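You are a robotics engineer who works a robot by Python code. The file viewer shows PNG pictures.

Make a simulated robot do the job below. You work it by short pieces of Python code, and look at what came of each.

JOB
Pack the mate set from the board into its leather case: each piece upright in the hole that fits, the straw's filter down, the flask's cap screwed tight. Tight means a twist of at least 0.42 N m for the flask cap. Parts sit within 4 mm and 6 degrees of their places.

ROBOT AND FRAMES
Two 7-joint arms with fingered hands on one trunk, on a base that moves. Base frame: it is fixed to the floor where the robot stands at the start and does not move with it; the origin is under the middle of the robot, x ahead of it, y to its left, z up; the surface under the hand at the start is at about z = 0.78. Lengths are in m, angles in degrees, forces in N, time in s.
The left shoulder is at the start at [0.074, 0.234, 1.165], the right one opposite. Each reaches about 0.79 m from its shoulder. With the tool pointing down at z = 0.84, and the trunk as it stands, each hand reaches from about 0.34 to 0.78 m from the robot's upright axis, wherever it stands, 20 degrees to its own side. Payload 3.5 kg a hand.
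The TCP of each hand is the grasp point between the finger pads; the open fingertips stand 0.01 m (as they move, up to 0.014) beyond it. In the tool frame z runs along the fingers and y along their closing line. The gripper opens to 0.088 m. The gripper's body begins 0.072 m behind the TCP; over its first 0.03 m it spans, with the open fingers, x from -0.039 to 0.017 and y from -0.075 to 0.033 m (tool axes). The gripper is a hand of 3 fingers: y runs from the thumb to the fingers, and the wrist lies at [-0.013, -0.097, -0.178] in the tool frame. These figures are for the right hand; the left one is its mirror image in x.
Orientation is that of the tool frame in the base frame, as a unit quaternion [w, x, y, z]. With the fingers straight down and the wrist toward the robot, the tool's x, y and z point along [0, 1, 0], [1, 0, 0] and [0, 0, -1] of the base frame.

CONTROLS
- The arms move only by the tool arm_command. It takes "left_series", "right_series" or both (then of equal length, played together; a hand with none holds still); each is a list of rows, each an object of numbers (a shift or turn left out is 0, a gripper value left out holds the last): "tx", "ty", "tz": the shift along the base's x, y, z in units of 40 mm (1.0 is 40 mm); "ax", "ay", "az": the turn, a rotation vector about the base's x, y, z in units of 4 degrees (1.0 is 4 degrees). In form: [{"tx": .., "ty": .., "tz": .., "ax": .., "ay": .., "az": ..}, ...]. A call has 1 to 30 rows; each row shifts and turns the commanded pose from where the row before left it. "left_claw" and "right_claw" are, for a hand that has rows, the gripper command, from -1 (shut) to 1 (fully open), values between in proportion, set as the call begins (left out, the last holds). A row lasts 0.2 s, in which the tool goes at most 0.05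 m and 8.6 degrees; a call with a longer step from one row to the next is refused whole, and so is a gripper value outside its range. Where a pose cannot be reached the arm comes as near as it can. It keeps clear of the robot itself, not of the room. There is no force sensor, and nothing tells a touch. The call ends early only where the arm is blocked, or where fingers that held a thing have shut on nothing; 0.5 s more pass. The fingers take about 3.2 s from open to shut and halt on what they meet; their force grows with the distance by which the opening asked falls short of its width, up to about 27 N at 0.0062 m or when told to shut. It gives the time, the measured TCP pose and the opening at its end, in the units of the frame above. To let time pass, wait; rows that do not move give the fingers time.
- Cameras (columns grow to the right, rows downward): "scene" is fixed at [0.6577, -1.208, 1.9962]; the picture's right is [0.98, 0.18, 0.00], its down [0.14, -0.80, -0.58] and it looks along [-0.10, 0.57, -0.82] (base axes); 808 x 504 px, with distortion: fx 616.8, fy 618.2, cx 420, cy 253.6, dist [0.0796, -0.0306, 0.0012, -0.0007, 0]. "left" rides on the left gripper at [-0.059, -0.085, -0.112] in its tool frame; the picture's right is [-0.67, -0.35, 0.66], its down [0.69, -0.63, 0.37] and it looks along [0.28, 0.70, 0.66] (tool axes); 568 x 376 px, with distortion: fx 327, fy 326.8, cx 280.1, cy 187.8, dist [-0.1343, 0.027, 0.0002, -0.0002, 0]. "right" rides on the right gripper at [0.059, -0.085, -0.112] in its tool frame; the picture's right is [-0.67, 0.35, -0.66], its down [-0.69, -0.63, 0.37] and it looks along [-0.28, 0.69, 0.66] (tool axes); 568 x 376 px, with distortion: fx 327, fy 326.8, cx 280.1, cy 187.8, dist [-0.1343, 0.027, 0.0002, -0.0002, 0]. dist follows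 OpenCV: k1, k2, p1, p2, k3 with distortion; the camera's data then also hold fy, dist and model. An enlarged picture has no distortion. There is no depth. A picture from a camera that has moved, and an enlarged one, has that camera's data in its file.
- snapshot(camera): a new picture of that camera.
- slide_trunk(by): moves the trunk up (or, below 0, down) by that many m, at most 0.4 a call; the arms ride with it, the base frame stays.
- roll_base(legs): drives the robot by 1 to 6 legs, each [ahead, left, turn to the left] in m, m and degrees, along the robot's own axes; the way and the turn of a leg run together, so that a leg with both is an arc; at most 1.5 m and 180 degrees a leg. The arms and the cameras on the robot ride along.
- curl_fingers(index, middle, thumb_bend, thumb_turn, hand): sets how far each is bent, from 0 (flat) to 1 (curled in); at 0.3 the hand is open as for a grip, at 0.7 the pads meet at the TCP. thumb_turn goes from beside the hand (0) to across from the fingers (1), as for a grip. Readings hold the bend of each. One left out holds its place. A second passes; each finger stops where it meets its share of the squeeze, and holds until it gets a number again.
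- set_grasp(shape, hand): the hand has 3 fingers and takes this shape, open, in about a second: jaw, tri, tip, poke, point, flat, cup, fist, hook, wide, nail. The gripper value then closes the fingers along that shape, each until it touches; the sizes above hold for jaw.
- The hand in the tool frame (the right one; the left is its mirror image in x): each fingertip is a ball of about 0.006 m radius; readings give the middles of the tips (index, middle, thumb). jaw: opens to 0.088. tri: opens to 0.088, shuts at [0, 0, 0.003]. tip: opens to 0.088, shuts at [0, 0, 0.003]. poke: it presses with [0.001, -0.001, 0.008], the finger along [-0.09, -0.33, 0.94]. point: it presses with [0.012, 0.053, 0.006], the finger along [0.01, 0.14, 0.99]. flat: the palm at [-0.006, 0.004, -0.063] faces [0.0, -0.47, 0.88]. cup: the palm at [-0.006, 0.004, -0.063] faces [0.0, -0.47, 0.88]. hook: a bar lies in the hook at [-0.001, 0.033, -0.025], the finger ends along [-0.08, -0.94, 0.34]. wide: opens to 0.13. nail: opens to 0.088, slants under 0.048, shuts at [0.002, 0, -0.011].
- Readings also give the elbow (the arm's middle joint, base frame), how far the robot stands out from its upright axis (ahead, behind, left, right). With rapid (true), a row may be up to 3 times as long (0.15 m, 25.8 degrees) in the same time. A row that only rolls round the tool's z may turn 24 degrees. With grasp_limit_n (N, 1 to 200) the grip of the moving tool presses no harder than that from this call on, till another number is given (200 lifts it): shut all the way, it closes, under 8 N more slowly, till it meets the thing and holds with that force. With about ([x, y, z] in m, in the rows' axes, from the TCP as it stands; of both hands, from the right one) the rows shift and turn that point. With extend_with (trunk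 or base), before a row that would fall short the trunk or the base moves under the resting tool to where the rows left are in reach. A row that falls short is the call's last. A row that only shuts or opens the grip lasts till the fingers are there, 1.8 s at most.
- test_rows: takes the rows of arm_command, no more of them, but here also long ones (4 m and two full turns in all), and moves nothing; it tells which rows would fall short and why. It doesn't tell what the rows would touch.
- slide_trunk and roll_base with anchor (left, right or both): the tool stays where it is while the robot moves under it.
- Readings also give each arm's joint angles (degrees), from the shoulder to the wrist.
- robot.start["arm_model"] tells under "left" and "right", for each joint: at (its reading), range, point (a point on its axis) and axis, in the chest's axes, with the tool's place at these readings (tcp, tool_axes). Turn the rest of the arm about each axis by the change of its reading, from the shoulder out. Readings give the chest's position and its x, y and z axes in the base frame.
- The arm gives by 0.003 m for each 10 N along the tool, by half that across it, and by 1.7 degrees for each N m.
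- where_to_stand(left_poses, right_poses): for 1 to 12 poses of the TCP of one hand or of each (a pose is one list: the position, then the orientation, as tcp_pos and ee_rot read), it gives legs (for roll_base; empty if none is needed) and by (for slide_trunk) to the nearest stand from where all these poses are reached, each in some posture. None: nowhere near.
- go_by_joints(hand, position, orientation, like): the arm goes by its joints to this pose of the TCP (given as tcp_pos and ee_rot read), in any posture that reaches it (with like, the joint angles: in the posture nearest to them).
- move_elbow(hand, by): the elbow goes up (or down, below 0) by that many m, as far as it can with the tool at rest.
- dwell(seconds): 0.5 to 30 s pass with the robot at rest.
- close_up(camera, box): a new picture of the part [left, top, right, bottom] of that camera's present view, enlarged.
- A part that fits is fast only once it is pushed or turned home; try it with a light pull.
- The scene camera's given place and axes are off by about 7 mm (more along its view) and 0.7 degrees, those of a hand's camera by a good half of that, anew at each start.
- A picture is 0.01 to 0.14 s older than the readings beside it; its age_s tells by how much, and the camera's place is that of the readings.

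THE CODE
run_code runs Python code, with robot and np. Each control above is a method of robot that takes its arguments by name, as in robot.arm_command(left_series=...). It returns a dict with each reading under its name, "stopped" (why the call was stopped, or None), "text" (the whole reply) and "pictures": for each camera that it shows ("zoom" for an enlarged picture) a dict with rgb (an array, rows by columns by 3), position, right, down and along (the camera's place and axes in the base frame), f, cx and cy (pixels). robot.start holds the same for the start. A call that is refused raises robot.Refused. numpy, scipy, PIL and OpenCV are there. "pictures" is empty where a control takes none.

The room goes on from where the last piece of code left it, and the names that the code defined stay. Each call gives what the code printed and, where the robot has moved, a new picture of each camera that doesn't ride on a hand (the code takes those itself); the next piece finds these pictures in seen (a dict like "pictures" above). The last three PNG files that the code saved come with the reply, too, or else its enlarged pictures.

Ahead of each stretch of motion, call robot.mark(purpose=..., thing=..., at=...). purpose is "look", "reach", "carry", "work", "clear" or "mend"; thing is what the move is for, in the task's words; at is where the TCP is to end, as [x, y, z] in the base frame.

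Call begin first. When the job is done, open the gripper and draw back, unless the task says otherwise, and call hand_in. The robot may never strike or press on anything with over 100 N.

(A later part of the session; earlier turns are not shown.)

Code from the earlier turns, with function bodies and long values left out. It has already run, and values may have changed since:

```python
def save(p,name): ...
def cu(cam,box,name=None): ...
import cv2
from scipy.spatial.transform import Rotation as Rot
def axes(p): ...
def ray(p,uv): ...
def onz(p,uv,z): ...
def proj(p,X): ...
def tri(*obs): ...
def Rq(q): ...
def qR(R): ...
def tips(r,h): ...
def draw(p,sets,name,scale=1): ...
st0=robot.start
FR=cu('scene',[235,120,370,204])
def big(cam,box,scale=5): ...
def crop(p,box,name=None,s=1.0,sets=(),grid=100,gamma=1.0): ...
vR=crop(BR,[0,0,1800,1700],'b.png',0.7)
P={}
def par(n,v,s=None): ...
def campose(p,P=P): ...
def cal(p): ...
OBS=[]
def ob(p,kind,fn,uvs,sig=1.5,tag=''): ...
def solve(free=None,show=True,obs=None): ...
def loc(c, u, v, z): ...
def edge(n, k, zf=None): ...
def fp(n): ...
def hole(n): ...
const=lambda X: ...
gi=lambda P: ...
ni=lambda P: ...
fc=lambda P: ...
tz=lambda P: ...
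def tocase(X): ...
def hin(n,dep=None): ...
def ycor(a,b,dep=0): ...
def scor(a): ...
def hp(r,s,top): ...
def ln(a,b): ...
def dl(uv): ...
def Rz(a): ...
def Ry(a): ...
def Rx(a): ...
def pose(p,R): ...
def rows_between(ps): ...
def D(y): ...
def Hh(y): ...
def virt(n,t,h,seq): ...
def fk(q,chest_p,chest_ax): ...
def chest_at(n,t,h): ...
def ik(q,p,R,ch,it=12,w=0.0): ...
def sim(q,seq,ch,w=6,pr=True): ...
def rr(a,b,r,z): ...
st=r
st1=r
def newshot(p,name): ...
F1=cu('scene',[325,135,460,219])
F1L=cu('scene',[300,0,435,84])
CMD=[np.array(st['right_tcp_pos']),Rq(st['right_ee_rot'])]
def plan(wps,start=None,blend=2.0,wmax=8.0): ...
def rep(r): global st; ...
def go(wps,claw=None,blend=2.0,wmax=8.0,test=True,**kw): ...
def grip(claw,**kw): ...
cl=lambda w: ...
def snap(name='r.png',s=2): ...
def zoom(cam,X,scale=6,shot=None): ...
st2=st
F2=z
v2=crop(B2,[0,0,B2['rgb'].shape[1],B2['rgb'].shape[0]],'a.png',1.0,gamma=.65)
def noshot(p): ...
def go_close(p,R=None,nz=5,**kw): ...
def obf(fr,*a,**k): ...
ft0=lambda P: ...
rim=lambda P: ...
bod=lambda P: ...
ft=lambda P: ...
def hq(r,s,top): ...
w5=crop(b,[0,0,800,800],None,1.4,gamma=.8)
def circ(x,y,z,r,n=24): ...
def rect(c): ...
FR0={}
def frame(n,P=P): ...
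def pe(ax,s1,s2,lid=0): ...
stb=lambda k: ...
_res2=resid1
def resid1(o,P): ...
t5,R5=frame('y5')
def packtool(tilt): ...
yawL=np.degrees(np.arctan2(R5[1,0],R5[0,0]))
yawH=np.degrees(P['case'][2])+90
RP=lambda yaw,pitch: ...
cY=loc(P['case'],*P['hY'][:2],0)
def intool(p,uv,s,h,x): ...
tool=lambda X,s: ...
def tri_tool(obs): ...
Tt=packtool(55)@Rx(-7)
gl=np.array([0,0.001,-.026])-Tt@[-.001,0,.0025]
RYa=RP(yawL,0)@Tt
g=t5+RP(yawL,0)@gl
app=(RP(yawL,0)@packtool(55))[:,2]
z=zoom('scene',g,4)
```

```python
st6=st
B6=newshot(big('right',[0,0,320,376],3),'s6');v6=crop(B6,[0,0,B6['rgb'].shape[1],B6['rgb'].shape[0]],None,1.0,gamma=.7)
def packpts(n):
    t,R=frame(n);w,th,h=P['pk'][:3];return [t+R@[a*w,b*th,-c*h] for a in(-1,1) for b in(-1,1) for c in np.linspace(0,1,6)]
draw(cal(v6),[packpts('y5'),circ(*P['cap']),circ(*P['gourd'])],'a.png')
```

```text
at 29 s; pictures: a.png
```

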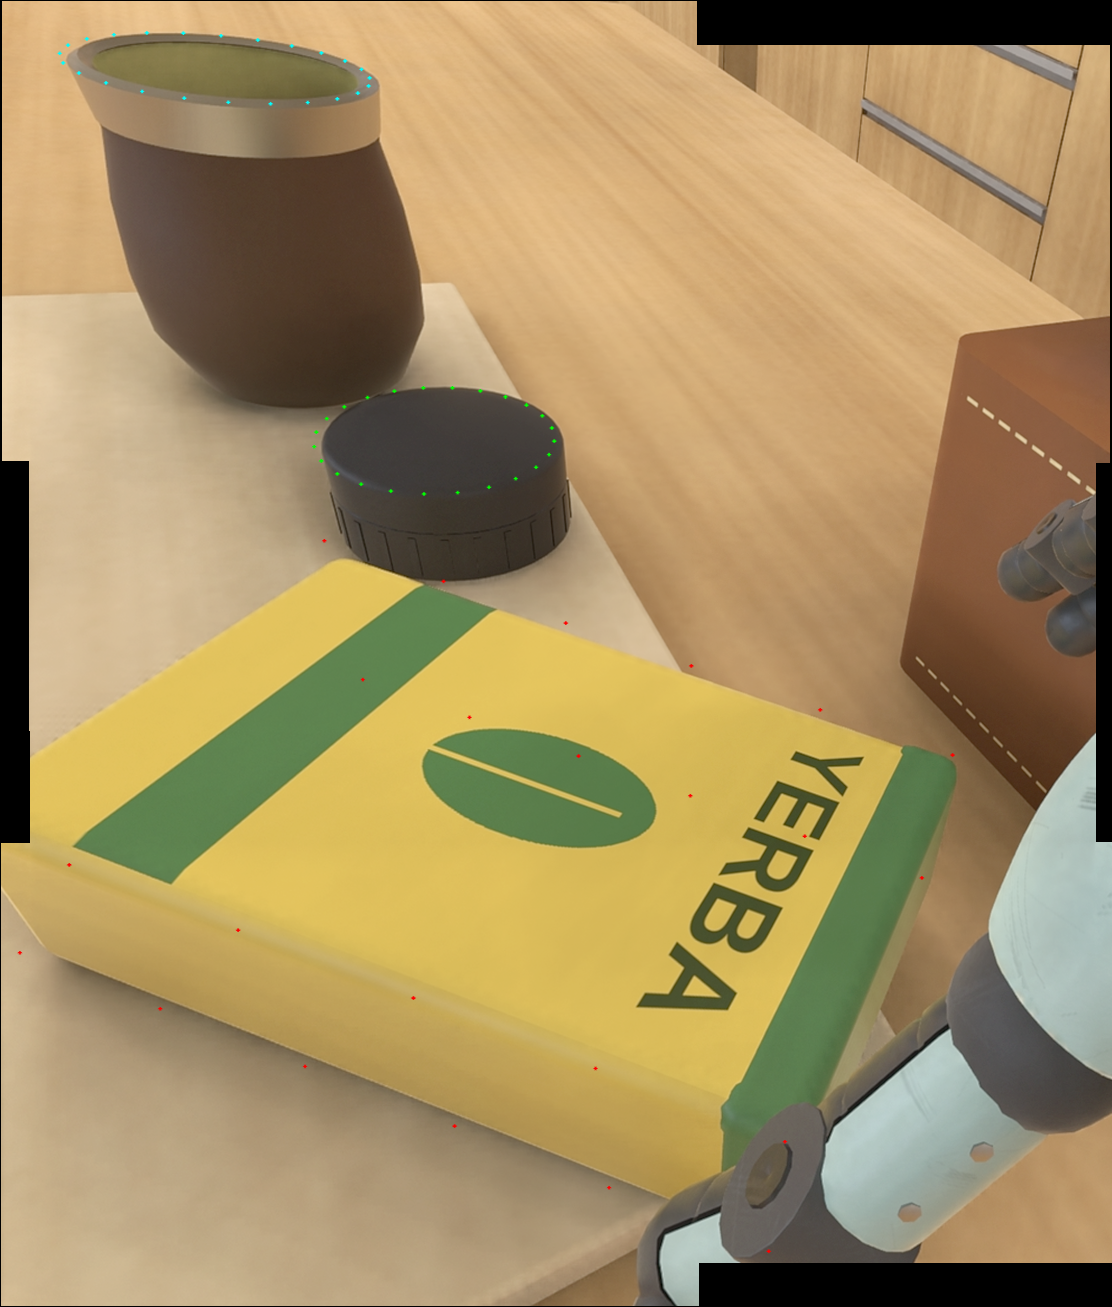

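```python
obf('y5',v6,'tube',pe('x',1,-1),[(32,757),(325,564)],3);obf('y5',v6,'tube',pe('z',1,1),[(360,562),(898,745)],3);obf('y5',v6,'tube',pe('z',-1,-1),[(60,955),(665,1196)],3);obf('y5',v6,'tube',pe('y',-1,-1),[(3,887),(42,942)],3)
lab=dict(A1=((387,786),(637,1006)),A2=((433,783),(662,961)),A3=((415,820),(731,1009)),Y1=((626,753),(863,757)),Y2=((590,724),(795,752)),L1=((469,686),(621,815)),L2=((423,574),(433,746)),b1=((252,520),(73,846)),b2=((274,573),(171,884)))
lp=lambda k:(lambda P:[P['lb'+k][0],P['pk'][1],P['lb'][0]*0+P['lb'+k][1]] if 0 else [P['lb'+k][0],P['pk'][1],P['lb'+k][1]])
for k,(u5,u6) in lab.items():
    if k[0]=='b':continue
    X=(onz(cal(v6),u6,.834)-t5)@R5;par('lb'+k,X[[0,2]]);obf('y5',v6,'pt',lp(k),u6,2,k)
    if k[0]=='L':obf('y5',w5,'pt',lp(k),u5,3,k)
ob(v6,'line',edge('board','l'),[(3,296),(445,283)],2,'bl');ob(v6,'line',edge('board','f'),[(454,286),(681,671)],2,'bf');ob(v6,'line',edge('table','f'),[(622,2),(1080,317)],2,'tf')
ob(v6,'line',edge('case','l'),[(968,334),(1108,317)],2,'cl');ob(v6,'line',edge('case','n',tz),[(905,672),(1033,805)],3,'cnb');ob(v6,'line',edge('case','n'),[(968,347),(1108,445)],3,'cn')
ob(v6,'circ',fp('cap'),[(322,446),(445,387),(563,443)],3,'cap');ob(v6,'circ',lambda P:[*P['cap'][:2],P['board'][5],P['cap'][3]],[(450,580),(540,557)],3,'capb');ob(v6,'circ',gi,[(90,57),(357,83),(180,42),(270,99)],2,'gi');ob(v6,'circ',fp('gourd'),[(68,60),(380,88)],2,'g')
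solve(show=['scene','right','case','pk','y5','s6','cap','gourd','hS','hG'])
t5,R5=frame('y5');yawL=np.degrees(np.arctan2(R5[1,0],R5[0,0]))
def tcp_true(p,s): # TCP pose from the picture's fitted camera pose
    o,M=campose(p);o0,M0=campose(noshot(p));dR=M@M0.T
    return o+dR@(np.array(s['right_tcp_pos'])-o0),dR@Rq(s['right_ee_rot'])
e=tcp_true(v6,st6)[0]-CMD[0];print('true-cmd',e)
RYa=RP(yawL,0)@Tt;g=t5+RP(yawL,0)@gl-0.8*e
go([(g,RYa,.012)],claw=-1+2*.102/.13)
snap()
```

```text
cost 74.7297436048683 864
scene [ 0.0049  0.0049 -0.0084  0.0032  0.0178  0.0061] +- [0.0021 0.0017 0.0021 0.0013 0.0016 0.0014]
right [ 0.0058  0.0011  0.0017  0.0072 -0.0002 -0.    ] +- [0.0005 0.0004 0.0007 0.0014 0.0015 0.0015]
case [ 0.7362 -0.6401 -0.122   0.0797  0.1299  0.8818] +- [0.0007 0.0007 0.0027 0.0003 0.0004 0.0007]
gourd [ 0.5913 -0.2945  0.8845  0.0352] +- [0.0005 0.0006 0.0008 0.0003]
cap [ 0.5951 -0.398   0.8206  0.029 ] +- [0.0005 0.0006 0.0011 0.0002]
hG [ 0.697  -0.7138  0.0412] +- [0.0007 0.0008 0.0002]
hS [ 0.6889 -0.6323  0.0124] +- [0.0006 0.0007 0.0002]
pk [0.0398 0.0198 0.1407 0.0042 0.0005] +- [0.0003 0.0003 0.0008 0.0008 0.0002]
y5 [ 0.5847 -0.5942  0.8136 -0.0005 -0.0004  0.1605] +- [0.0007 0.0009 0.0007 0.0028 0.0029 0.0041]
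s6 [-0.0014 -0.0002 -0.0004  0.001  -0.0007  0.0008] +- [0.0005 0.0005 0.0006 0.0014 0.0014 0.0013]
  big right s2 cl [ 0.7 -3.6]
true-cmd [-0.0027  0.0011  0.0011]
6 rows
t 30.4 stopped None tcp [0.572, -0.5726, 0.8176] err mm [-2.2  0.5  1.4] deg [-0.13 -0.1  -0.15] w 0.1006
  q [-28.0, 44.1, 40.0, 88.5, 119.7, -63.0, -1.5] tips [[0.0048, 0.0575, -0.0018], [-0.0089, 0.0574, -0.0015], [0.0002, -0.0576, -0.002]] elbow [0.2353, -0.7653, 0.9807] chest [-0.0488, -0.3962, 1.1496]
{"right joints allow a turn about the tool's z of": [150.0, -70.0]}
at 30 s; pictures: scene, r.png
```

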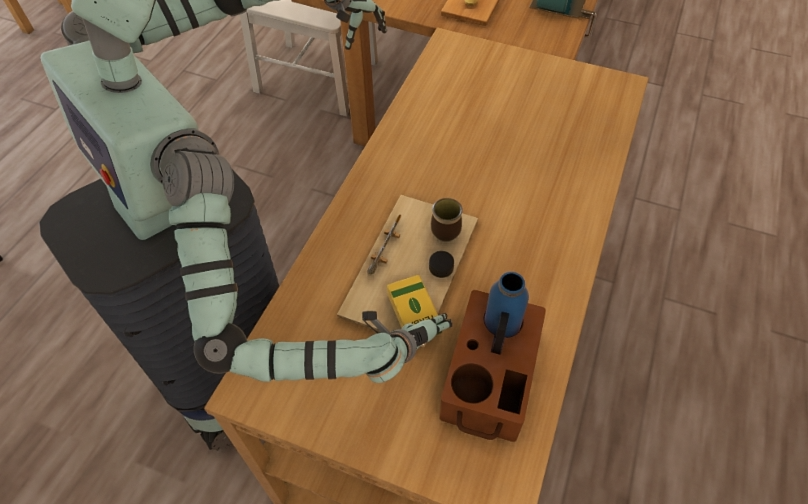

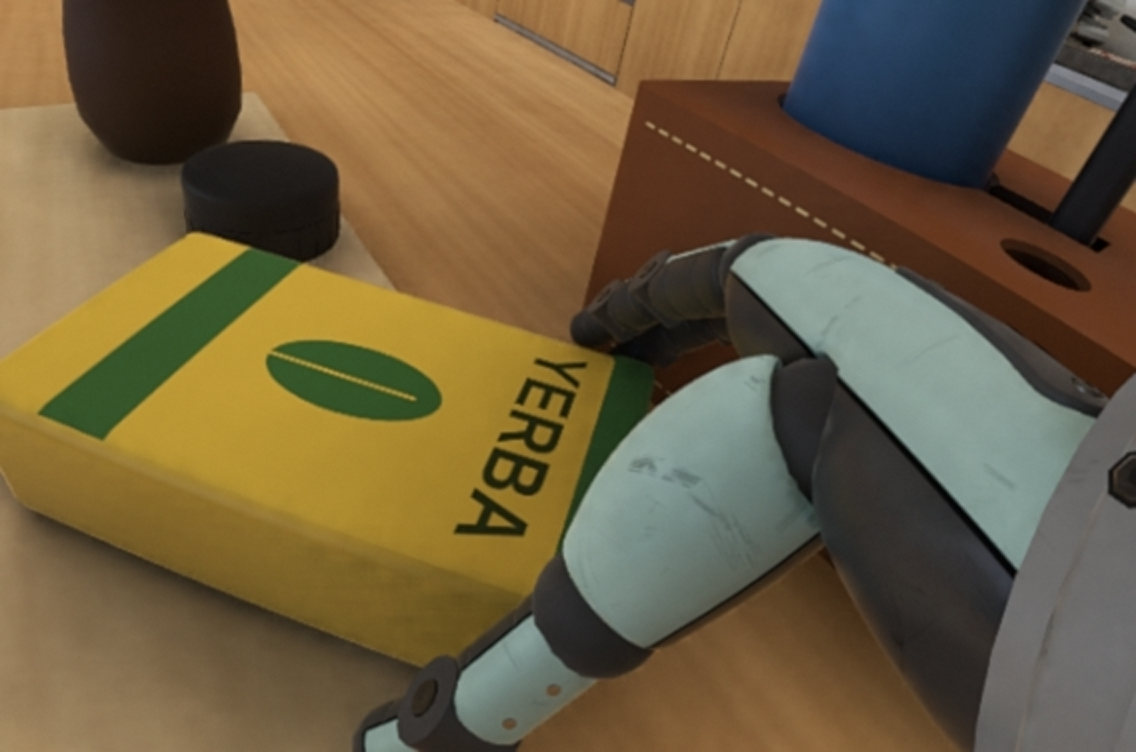

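```python
def up2(p,s=2):
    q=dict(p);q.update(rgb=cv2.resize(np.asarray(p['rgb']).astype('uint8'),None,fx=s,fy=s,interpolation=cv2.INTER_CUBIC),f=p['f']*s,cx=(p['cx']+.5)*s-.5,cy=(p['cy']+.5)*s-.5)
    if 'fy' in p:q['fy']=p['fy']*s
    return q
v7=newshot(up2(snap()),'s7');n0=len(OBS);par('y7',P['y5'],[1,1,.002,.01,.01,1]);FR0['y7']=FR0['y5']
for k,u in dict(A1=(455,532),A3=(523,536),Y1=(586,364),Y2=(535,358),L1=(415,398),L2=(272,353)).items():obf('y7',v7,'pt',lp(k),u,1.5,k)
ob(v7,'circ',fp('cap'),[(181,180),(262,141),(338,175)],2);ob(v7,'circ',hole('hS'),[(1000,247),(1091,284),(1045,246),(1045,283)],2);ob(v7,'line',edge('board','l'),[(2,110),(250,93)],2);ob(v7,'line',edge('board','f'),[(257,96),(393,289)],2)
solve(free=['y7','s7'],obs=OBS[n0:]);del OBS[n0:]
t7,R7=frame('y7');pt,Rt=tcp_true(v7,st)
inp=lambda X:(np.array(X)@Rt.T+pt-t7)@R7
print('tips',inp(st['right_fingertips']),'closed',inp([[.005,.044,.0028],[-.009,.044,.0028],[0,-.044,.002]]),'mcp',inp([0,-.036,-.044]))
z=zoom('scene',g,6);draw(cal(z),[packpts('y5'),packpts('y7')],'a.png')
```

```text
cost 7.249675558609883 53
s7 [ 0.0006 -0.0009 -0.0002  0.0009  0.0009  0.    ] +- [0.0005 0.0005 0.0005 0.0015 0.0014 0.0014]
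y7 [ 0.5887 -0.5905  0.8127  0.0007 -0.0031  0.188 ] +- [0.0007 0.0007 0.0008 0.0075 0.007  0.0054]
tips [[ 0.0522  0.0159 -0.0207]
 [ 0.0518  0.0078 -0.0096]
 [-0.0619  0.0021 -0.0283]] closed [[ 0.0395  0.0109 -0.0248]
 [ 0.0392  0.0029 -0.0133]
 [-0.0478  0.     -0.029 ]] mcp [-0.0463  0.0383 -0.0023]
at 30 s; pictures: r.png, a.png
```

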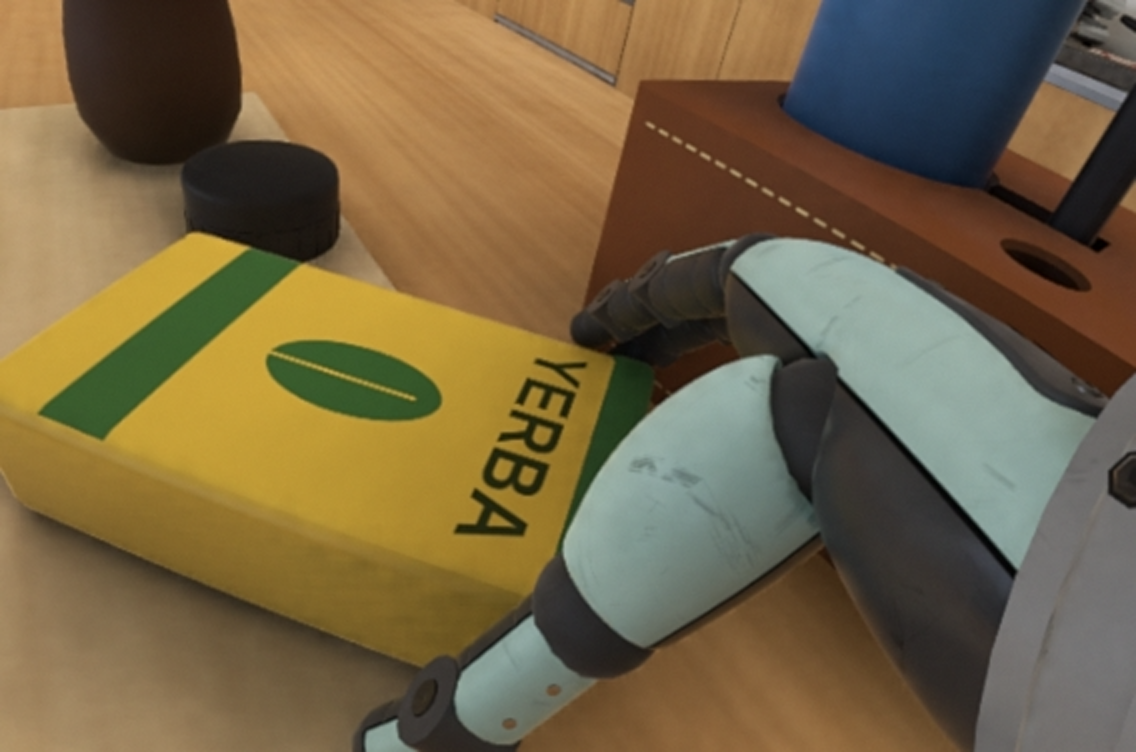

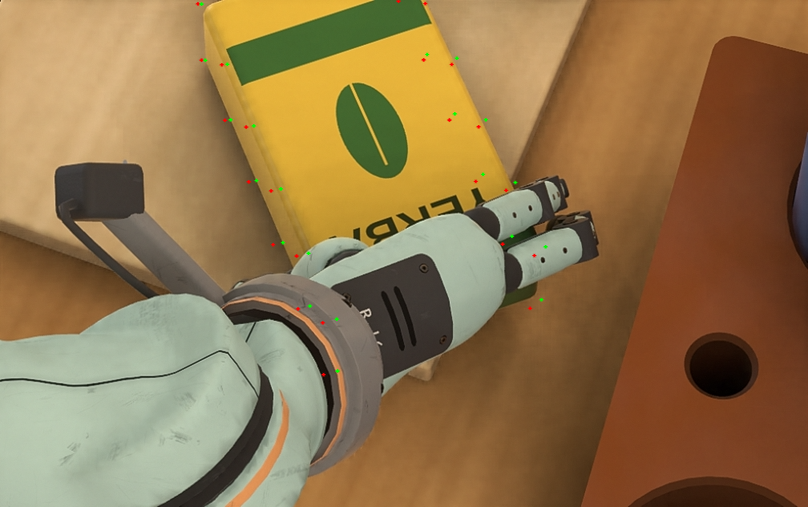

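```python
go_close(CMD[0]+R7@[.002,-.004,-.004],Rz(1.5)@CMD[1],nz=8)
v8=newshot(up2(snap()),'s8');z=zoom('scene',g,6);draw(cal(z),[packpts('y7')],'a.png');print(st['right_bend'])
```

```text
t 32.2 stopped None tcp [0.5724, -0.5673, 0.8152] err mm [-1.5  1.3  2.9] deg [ 0.11 -0.44 -0.17] w 0.0745
  q [-26.9, 44.2, 39.5, 87.5, 120.5, -63.9, -2.8] tips [[0.0071, 0.0489, 0.0033], [-0.0095, 0.041, 0.0042], [0.0002, -0.0477, 0.0007]] elbow [0.2387, -0.7597, 0.9764] chest [-0.0501, -0.3951, 1.1508]
{"right joints allow a turn about the tool's z of": [150.0, -70.0]}
[0.3, 0.38, 0.38, 0.97]
at 32 s; pictures: scene, r.png, a.png
```

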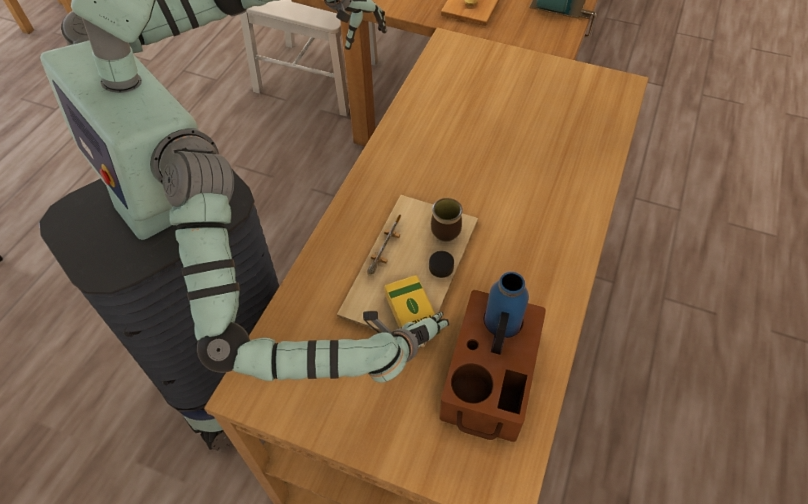

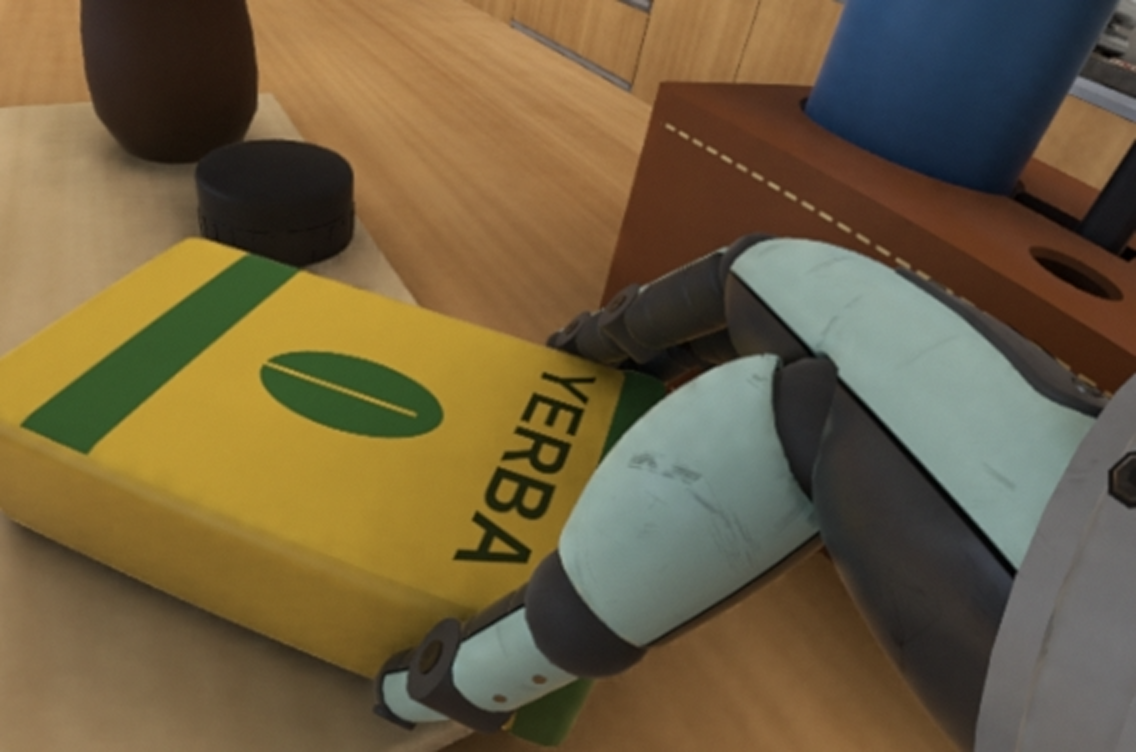

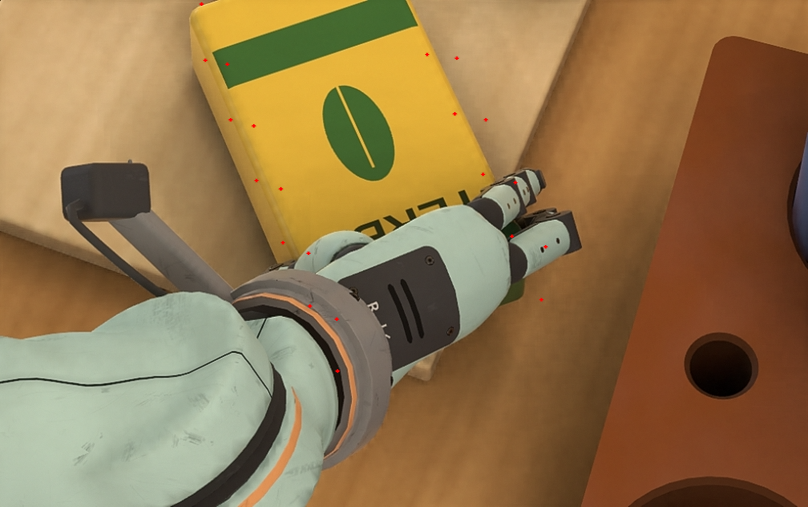

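```python
n0=len(OBS);par('y8',P['y7']);FR0['y8']=FR0['y5']
for k,u in dict(A1=(454,557),A3=(527,563),Y1=(596,378),Y2=(541,372),L1=(416,414),L2=(266,364)).items():obf('y8',v8,'pt',lp(k),u,1.5,k)
obf('y8',z,'pt',lp('L1'),(373,167),2);obf('y8',z,'pt',lp('L2'),(339,86),2)
obf('y8',v8,'tube',pe('z',-1,-1),[(10,518),(370,677)],2);obf('y8',v8,'tube',pe('z',1,1),[(210,240),(540,345)],2);obf('y8',v8,'tube',pe('x',1,-1),[(3,354),(180,241)],2)
ob(v8,'circ',fp('cap'),[(195,182),(277,140),(353,176)],2);ob(v8,'circ',hole('hS'),[(1030,254),(1124,294),(1076,254),(1076,292)],2);ob(v8,'line',edge('board','l'),[(2,108),(265,93)],2);ob(v8,'line',edge('board','f'),[(274,96),(416,303)],2)
solve(free=['y8','s8'],obs=OBS[n0:]);del OBS[n0:]
t7,R7=frame('y8');pt,Rt=tcp_true(v8,st)
print('tips',inp(st['right_fingertips']),'mcp',inp([0,-.036,-.044]),'low corners',[(t7+R7@[a*.04,-.02,-c*.14])[2] for a in(-1,1) for c in(0,1)],pt-CMD[0])
z=zoom('scene',g,6);crop(z,[380,120,640,330],'a.png',4,gamma=.6);z=zoom('right',tips(st,'right')[0],4);crop(z,[0,0,568,376],'b.png',1.6,gamma=.6)
```

```text
cost 8.898890393372369 59
s8 [ 0.0002 -0.001  -0.0001  0.0007  0.0005  0.0001] +- [0.0004 0.0004 0.0004 0.0015 0.0014 0.0014]
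y8 [ 0.5839 -0.5923  0.813  -0.0007  0.002   0.1933] +- [0.0005 0.0006 0.0007 0.0062 0.0063 0.0046]
tips [[ 0.0525  0.0099 -0.0313]
 [ 0.0448 -0.0012 -0.0188]
 [-0.0435 -0.0026 -0.0318]] mcp [-0.038   0.0349 -0.0054] low corners [np.float64(0.7930686796455854), np.float64(0.7931206421875218), np.float64(0.7929031781425154), np.float64(0.7929551406844518)] [-0.001   0.0018  0.0039]
at 32 s; pictures: a.png, b.png
```

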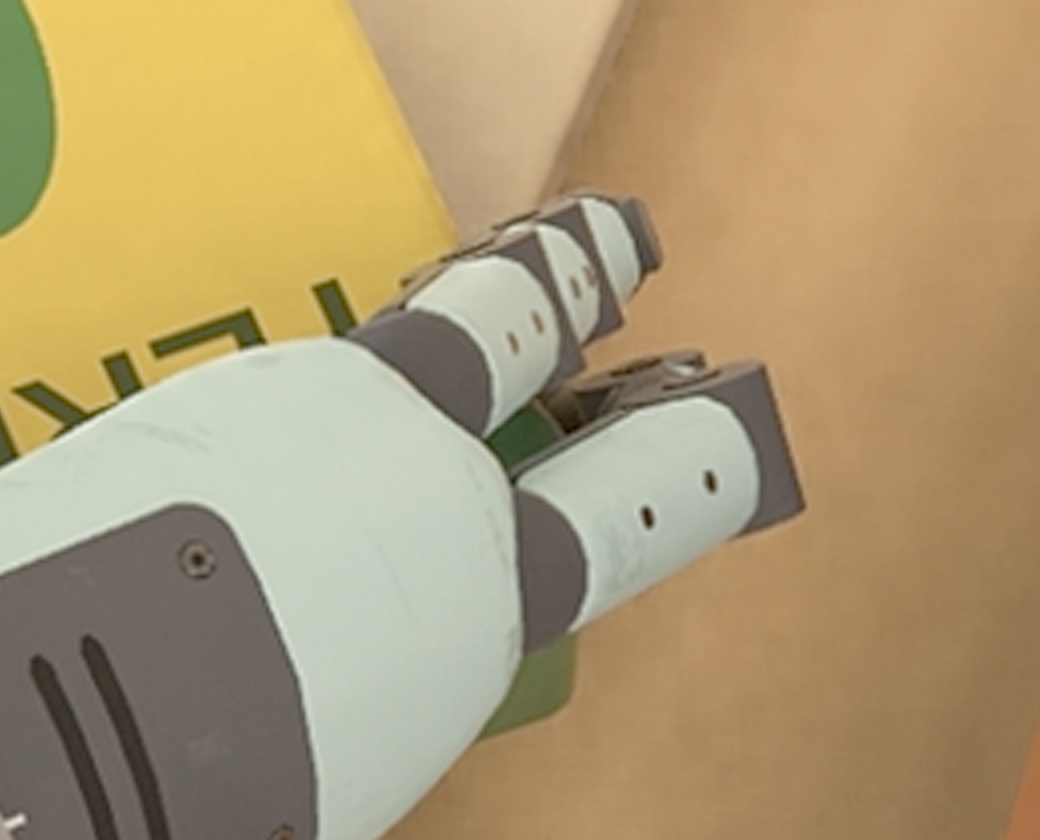

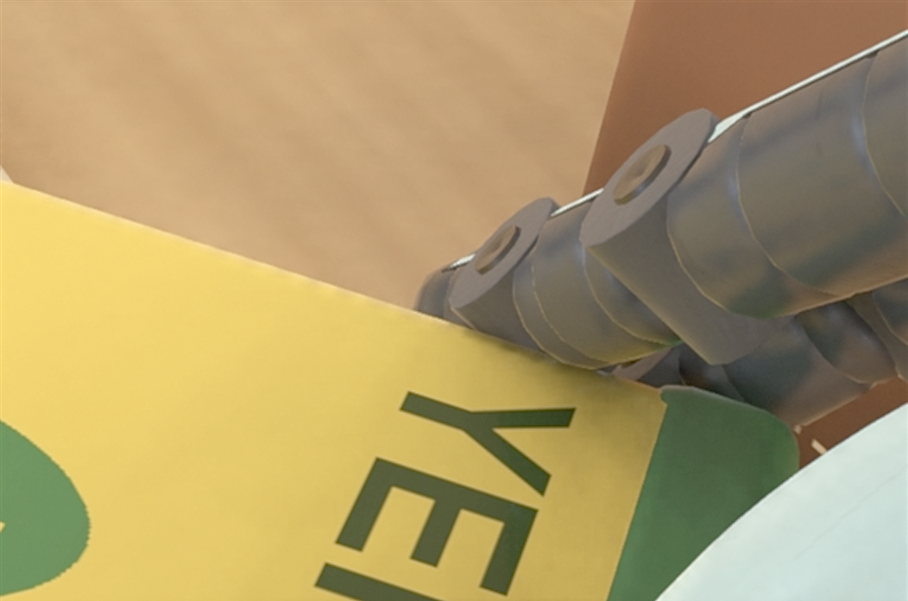

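```python
yawL=np.degrees(np.arctan2(R7[1,0],R7[0,0]));RL=RP(yawL,0)
TtY=RL.T@CMD[1];glY=RL.T@(CMD[0]+[0,0,.003]-t7);eg=np.array([0,-.0165,-.137]);E=t7+RL@eg
def hold(t,R): return t+R@glY,R@TtY
piv=lambda th:hold(E-RP(yawL,th)@eg,RP(yawL,th))
robot.mark(purpose='mend',thing='yerba pack',at=piv(40)[0].tolist())
go([(*piv(th),.015) for th in(10,20,30,40)],wmax=6.5)
snap();print(st['right_bend'])
```

```text
9 rows
t 34.4 stopped None tcp [0.5509, -0.5352, 0.8833] err mm [-3.3  0.7  0.7] deg [ 0.01 -0.14  0.03] w 0.0769
  q [-38.1, 52.4, 38.9, 125.4, 64.3, -64.0, 39.2] tips [[0.006, 0.0463, 0.0027], [-0.01, 0.0424, 0.0038], [0.0008, -0.0459, 0.0021]] elbow [0.2364, -0.7915, 1.0389] chest [-0.0498, -0.3952, 1.1507]
{"right joints allow a turn about the tool's z of": [210.0, -270.0]}
[0.32, 0.37, 0.4, 0.97]
at 34 s; pictures: scene, r.png
```

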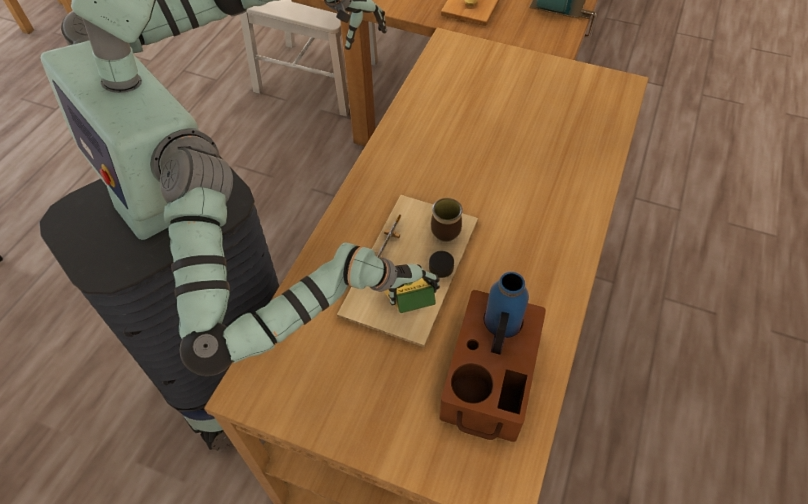

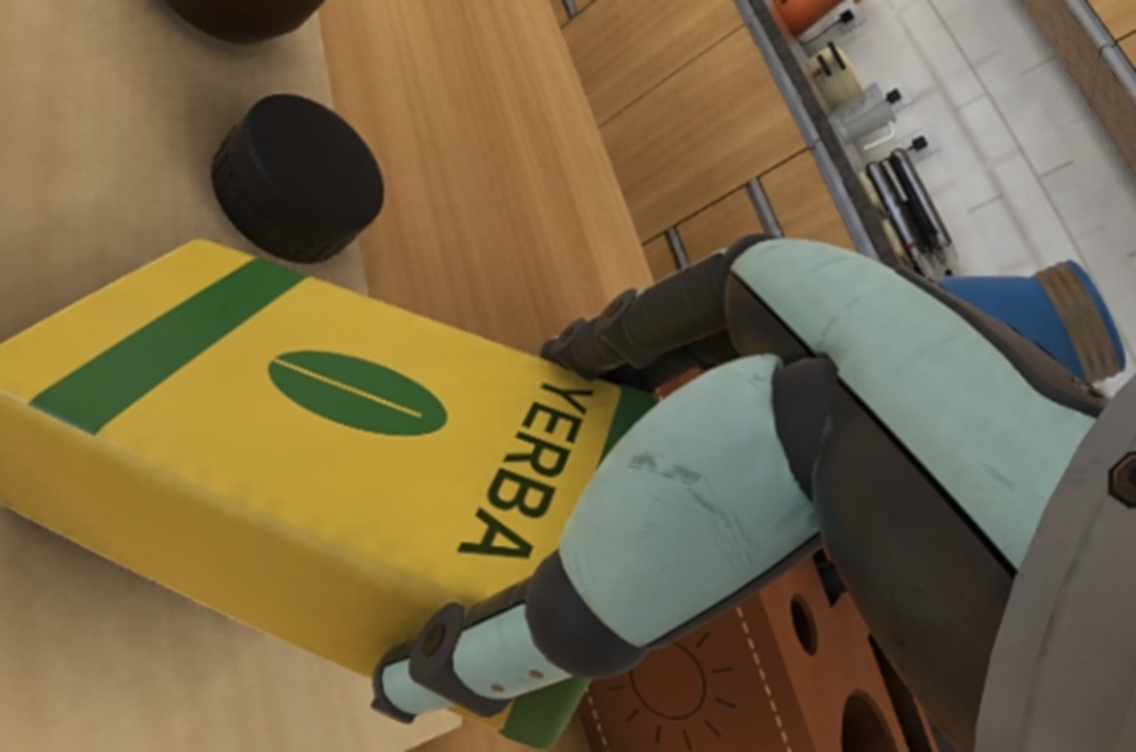

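```python
yawH=np.degrees(P['case'][2])+90;cY=loc(P['case'],*P['hY'][:2],0)
w=[(*hold(np.array([.562,-.565,.94]),RP(yawL+2,65)),.025),(*hold(np.array([.59,-.665,1.045]),RP(55,85)),.03),(*hold(np.array([.70,-.725,1.052]),RP(76,90)),.03),(*hold(cY+[0,0,1.042],RP(yawH,90)),.025)]
robot.mark(purpose='carry',thing='yerba pack',at=hold(cY+[0,0,.934],RP(yawH,90))[0].tolist())
go(w,blend=3,wmax=6.5)
v9=newshot(up2(snap()),'s9');st9=st
b=big('scene',[450,290,584,430],6);w9=crop(b,[0,0,800,830],'b.png',1.4,gamma=.7)
```

```text
20 rows
t 39.0 stopped None tcp [0.7726, -0.7144, 1.0184] err mm [-0.6 -0.8  1.8] deg [-0.21 -0.04 -0.07] w 0.0771
  q [-14.8, 70.9, 57.2, 50.1, 130.5, -75.8, -103.1] tips [[0.006, 0.0463, 0.0027], [-0.01, 0.0424, 0.0038], [0.0007, -0.0464, 0.0017]] elbow [0.3543, -0.7365, 1.0755] chest [-0.0489, -0.3958, 1.1502]
{"right joints allow a turn about the tool's z of": [70.0, -210.0]}
at 39 s; pictures: scene, r.png, b.png
```

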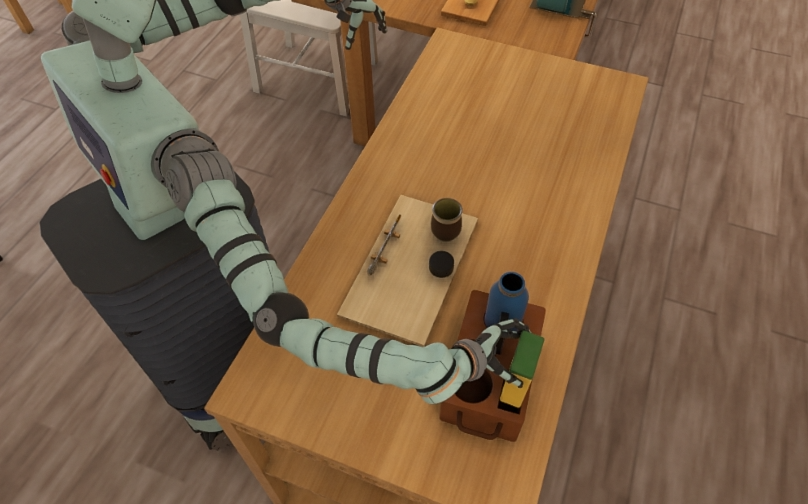

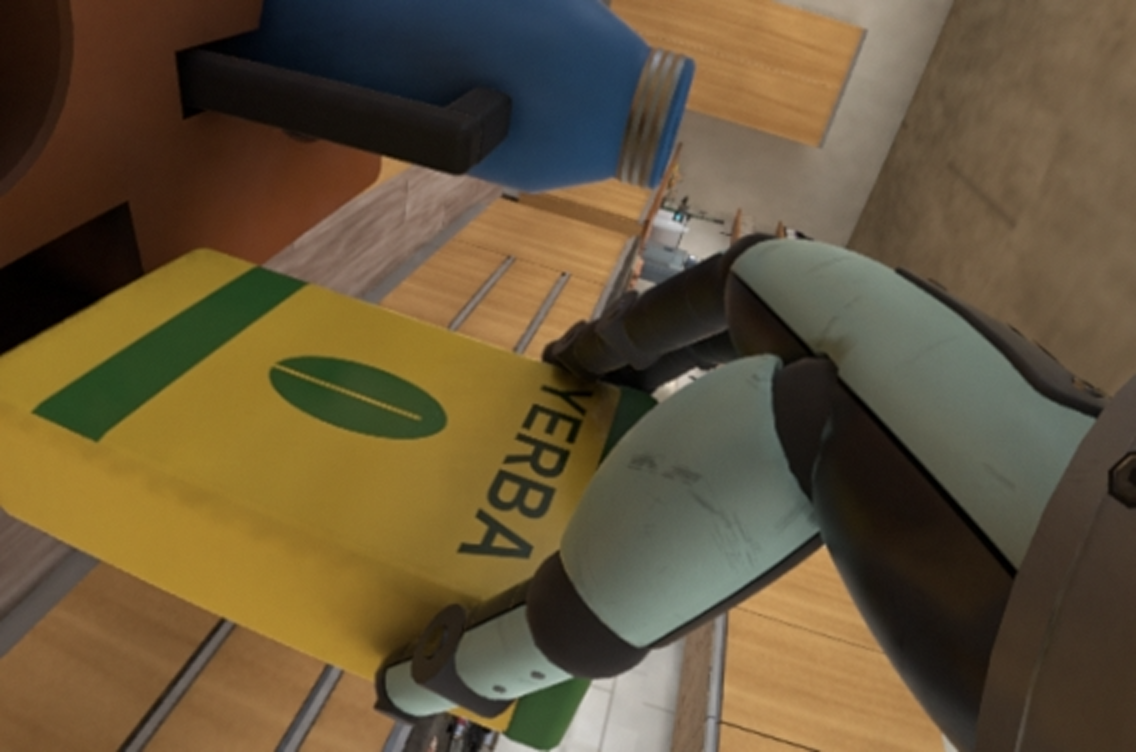

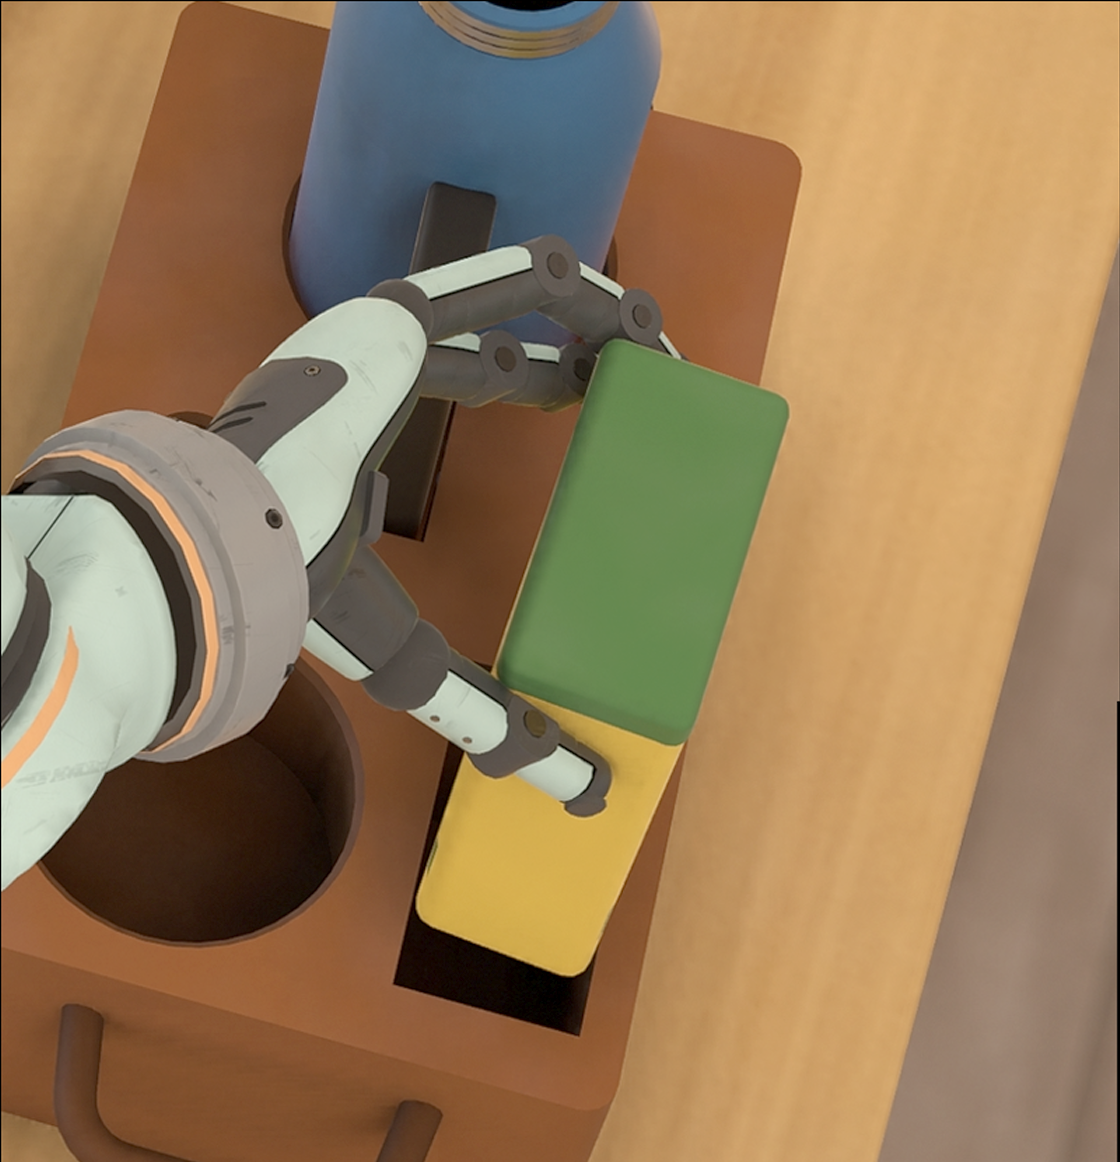

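```python
par('y9',[*cY[:2],1.043,0,0,np.radians(yawH-5)]);FR0['y9']=np.eye(3)
for k,u in dict(A1=(457,551),A3=(530,558),Y1=(593,391),Y2=(541,384),L1=(421,418),L2=(275,367)).items():obf('y9',v9,'pt',lp(k),u,1.5,k)
obf('y9',v9,'tube',pe('z',-1,-1),[(12,515),(100,560),(235,622),(370,680)],1.5);obf('y9',v9,'tube',pe('z',1,1),[(215,250),(380,304),(540,360)],1.5);obf('y9',v9,'tube',pe('x',1,-1),[(3,355),(145,274)],1.5)
ob(v9,'pt',ycor(-1,1),(129,201),1.5,'yc');ob(v9,'pt',scor(-1),(175,51),1.5,'s');ob(v9,'pt',scor(1),(183,119),1.5,'s');ob(v9,'line',ln(ycor(-1,1),ycor(-1,-1)),[(1,268)],1.5);ob(v9,'line',edge('case','f'),[(372,185),(265,262)],1.5,'cf');ob(v9,'circ',hole('hG'),[(73,25),(50,135),(3,197)],2,'hG')
obf('y9',w9,'tube',pe('y',1,1,1),[(625,340),(778,392)],2);obf('y9',w9,'tube',pe('x',-1,1,1),[(789,418),(697,715)],2);obf('y9',w9,'tube',pe('z',-1,-1),[(682,748),(590,958)],2);obf('y9',w9,'tube',pe('y',-1,-1),[(432,926),(555,974)],2);obf('y9',w9,'tube',pe('x',1,-1),[(417,895),(463,752)],2);obf('y9',w9,'tube',pe('z',1,1),[(580,410),(530,552)],3)
for a,b_,u in[(-1,-1,(393,985)),(1,-1,(580,1036))]:ob(w9,'pt',ycor(a,b_),u,2,'yc')
solve(show=['case','hY','pk','y9','s9'])
def packerr(n):
    t,R=frame(n);cY=loc(P['case'],*P['hY'][:2],0);b=t-R[:,2]*.14
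    print('bottom z',b[2]-P['case'][5],'bottom err',(cY-b)[:2],'top err',(cY-t)[:2],'rot',Rot.from_matrix(Rz(np.degrees(P['case'][2])+90)@R.T).as_rotvec(degrees=True))
packerr('y9');pt,Rt=tcp_true(v9,st9);print(pt-CMD[0])
```

```text
cost 83.67878081798133 984
case [ 0.736  -0.6403 -0.1231  0.0796  0.13    0.8808] +- [0.0006 0.0006 0.0024 0.0003 0.0004 0.0006]
hY [ 0.0481 -0.0722  0.0214  0.0414] +- [0.0003 0.0004 0.0002 0.0002]
pk [0.0399 0.0199 0.1409 0.0045 0.0005] +- [0.0002 0.0002 0.0007 0.0007 0.0002]
s9 [ 0.0008  0.0005  0.0007 -0.0012  0.0009 -0.0006] +- [0.0006 0.0006 0.0006 0.0015 0.0016 0.0015]
y9 [ 0.7791 -0.7174  1.0453  0.0027  0.0206  1.3646] +- [0.0007 0.0008 0.0009 0.0041 0.0034 0.0046]
  big right s2 cl [ 0.8 -3.5]
bottom z 0.02452549593070341 bottom err [-0.0014 -0.0008] top err [-0.0042 -0.0004] rot [-0.1027 -1.1882  4.7625]
[ 0.0003 -0.0005  0.0029]
at 39 s; pictures: none, as the robot has not moved
```

```python
t,R=frame('y9');cY=loc(P['case'],*P['hY'][:2],0);Rc=Rz(np.degrees(P['case'][2])+90)@R.T
go([(cY+[0,0,t[2]-.0185]+Rc@(CMD[0]-t),Rc@CMD[1],.008)],blend=1.5)
v10=newshot(up2(snap()),'s10')
z=zoom('scene',cY+[0,0,.95],6);w10=crop(z,[150,0,650,504],'b.png',2,gamma=.7)
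```

```text
4 rows
t 40.1 stopped None tcp [0.7676, -0.7124, 0.9984] err mm [-1.6  2.1  0.5] deg [ 0.32 -0.1  -0.25] w 0.0773
  q [-10.8, 70.0, 57.0, 44.6, 133.9, -82.4, -109.3] tips [[0.006, 0.0463, 0.0027], [-0.0077, 0.0422, 0.0041], [0.0007, -0.0464, 0.0017]] elbow [0.3605, -0.7315, 1.0671] chest [-0.0488, -0.3959, 1.1502]
{"right joints allow a turn about the tool's z of": [360.0, -360.0]}
at 40 s; pictures: scene, r.png, b.png
```

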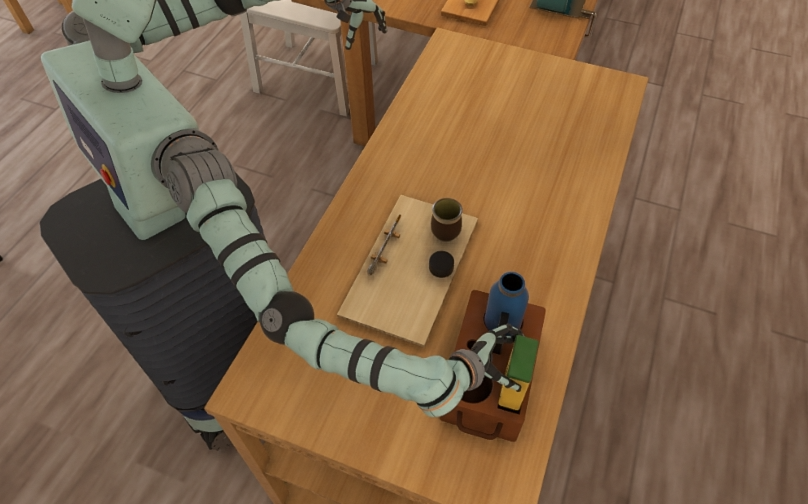

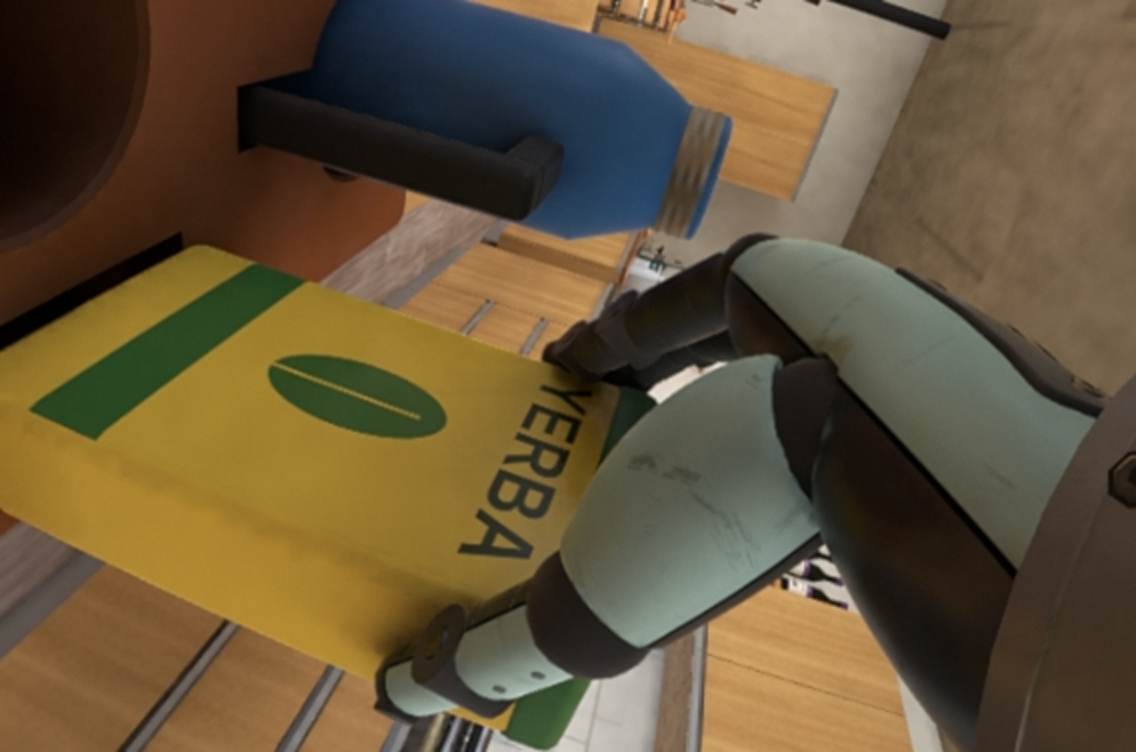

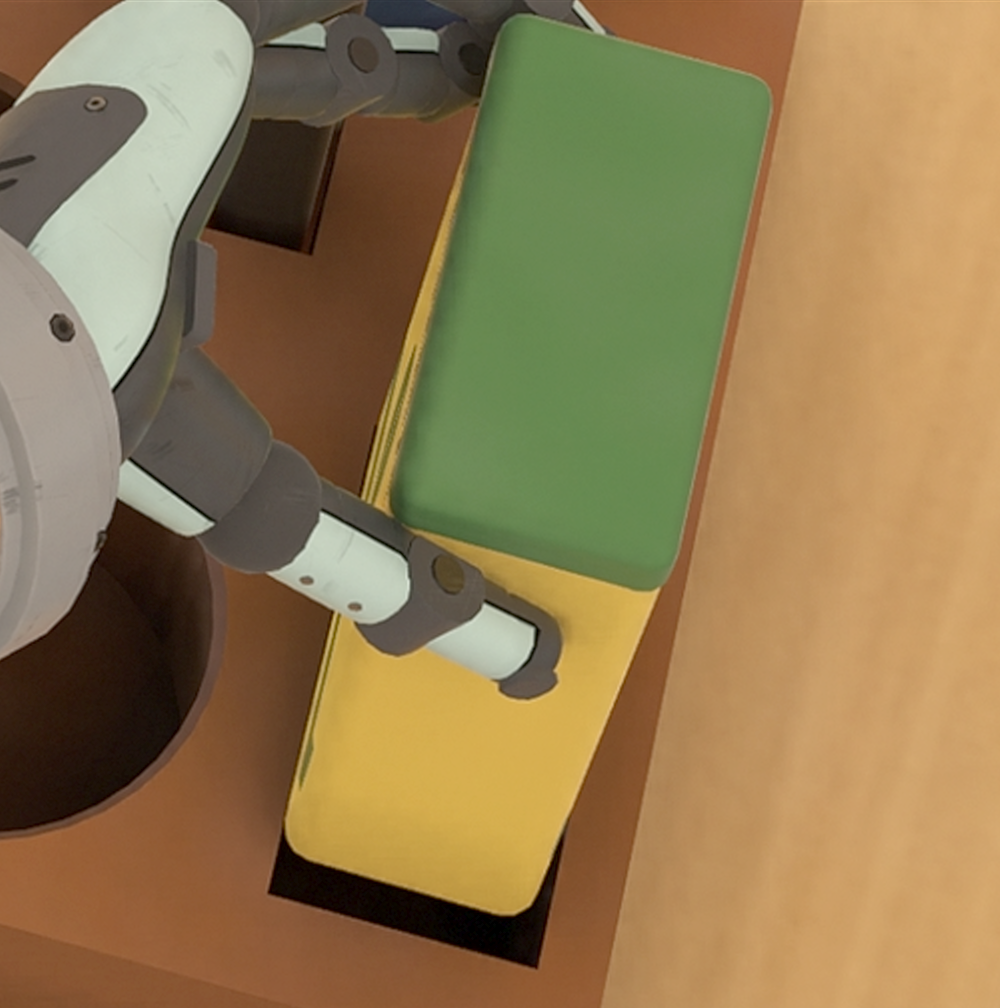

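```python
n0=len(OBS);par('y10',[*cY[:2],1.025,0,0,np.radians(yawH)]);FR0['y10']=np.eye(3)
for k,u in dict(A1=(457,551),A3=(530,558),Y1=(592,391),Y2=(540,384),L1=(420,417),L2=(274,365.5)).items():obf('y10',v10,'pt',lp(k),u,1.5,k)
obf('y10',v10,'tube',pe('z',-1,-1),[(12,515),(100,560),(235,622),(370,680)],1.5);obf('y10',v10,'tube',pe('z',1,1),[(212,247),(380,302),(540,360)],1.5);obf('y10',v10,'tube',pe('x',1,-1),[(3,350),(175,253)],1.5)
ob(v10,'pt',ycor(-1,1),(181,231),1.5,'yc');ob(v10,'pt',scor(-1),(236,86),1.5,'s');ob(v10,'pt',scor(1),(239,153),1.5,'s');ob(v10,'line',ln(ycor(-1,1),ycor(-1,-1)),[(1,325)],1.5);ob(v10,'line',edge('case','f'),[(398,223),(320,281)],1.5,'cf');ob(v10,'circ',hole('hG'),[(150,50),(118,170),(3,251)],2,'hG')
obf('y10',w10,'tube',pe('y',1,1,1),[(535,16),(755,74)],3);obf('y10',w10,'tube',pe('x',-1,1,1),[(772,110),(680,550)],3);obf('y10',w10,'tube',pe('z',-1,-1),[(658,596),(538,895)],3);obf('y10',w10,'tube',pe('y',-1,-1),[(310,859),(495,914)],3);obf('y10',w10,'tube',pe('x',1,-1),[(286,815),(330,620)],3);obf('y10',w10,'tube',pe('z',1,1),[(470,140),(418,290)],4)
for a,b_,u in[(-1,-1,(268,893)),(1,-1,(538,969))]:ob(w10,'pt',ycor(a,b_),u,3,'yc')
solve(free=['y10','s10'],obs=OBS[n0:]);print([np.round(resid1(o,P),1) for o in OBS[-2:]]);del OBS[n0:];packerr('y10')
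```

```text
cost 7.94742989498451 78
s10 [ 0.0009  0.001   0.001  -0.0008  0.0011 -0.0002] +- [0.0004 0.0003 0.0004 0.0014 0.0015 0.0014]
y10 [ 0.7751 -0.716   1.0259  0.0043  0.0101  1.4445] +- [0.0003 0.0004 0.0004 0.003  0.0026 0.0038]
[array([ 0.1,  0.3, -0.1]), array([-0.1, -0. ,  0. ])]
bottom z 0.005151640690432946 bottom err [ 0.0012 -0.0024] top err [-0.0002 -0.0018] rot [-0.2442 -0.5809  0.1829]
at 40 s; pictures: none, as the robot has not moved
```

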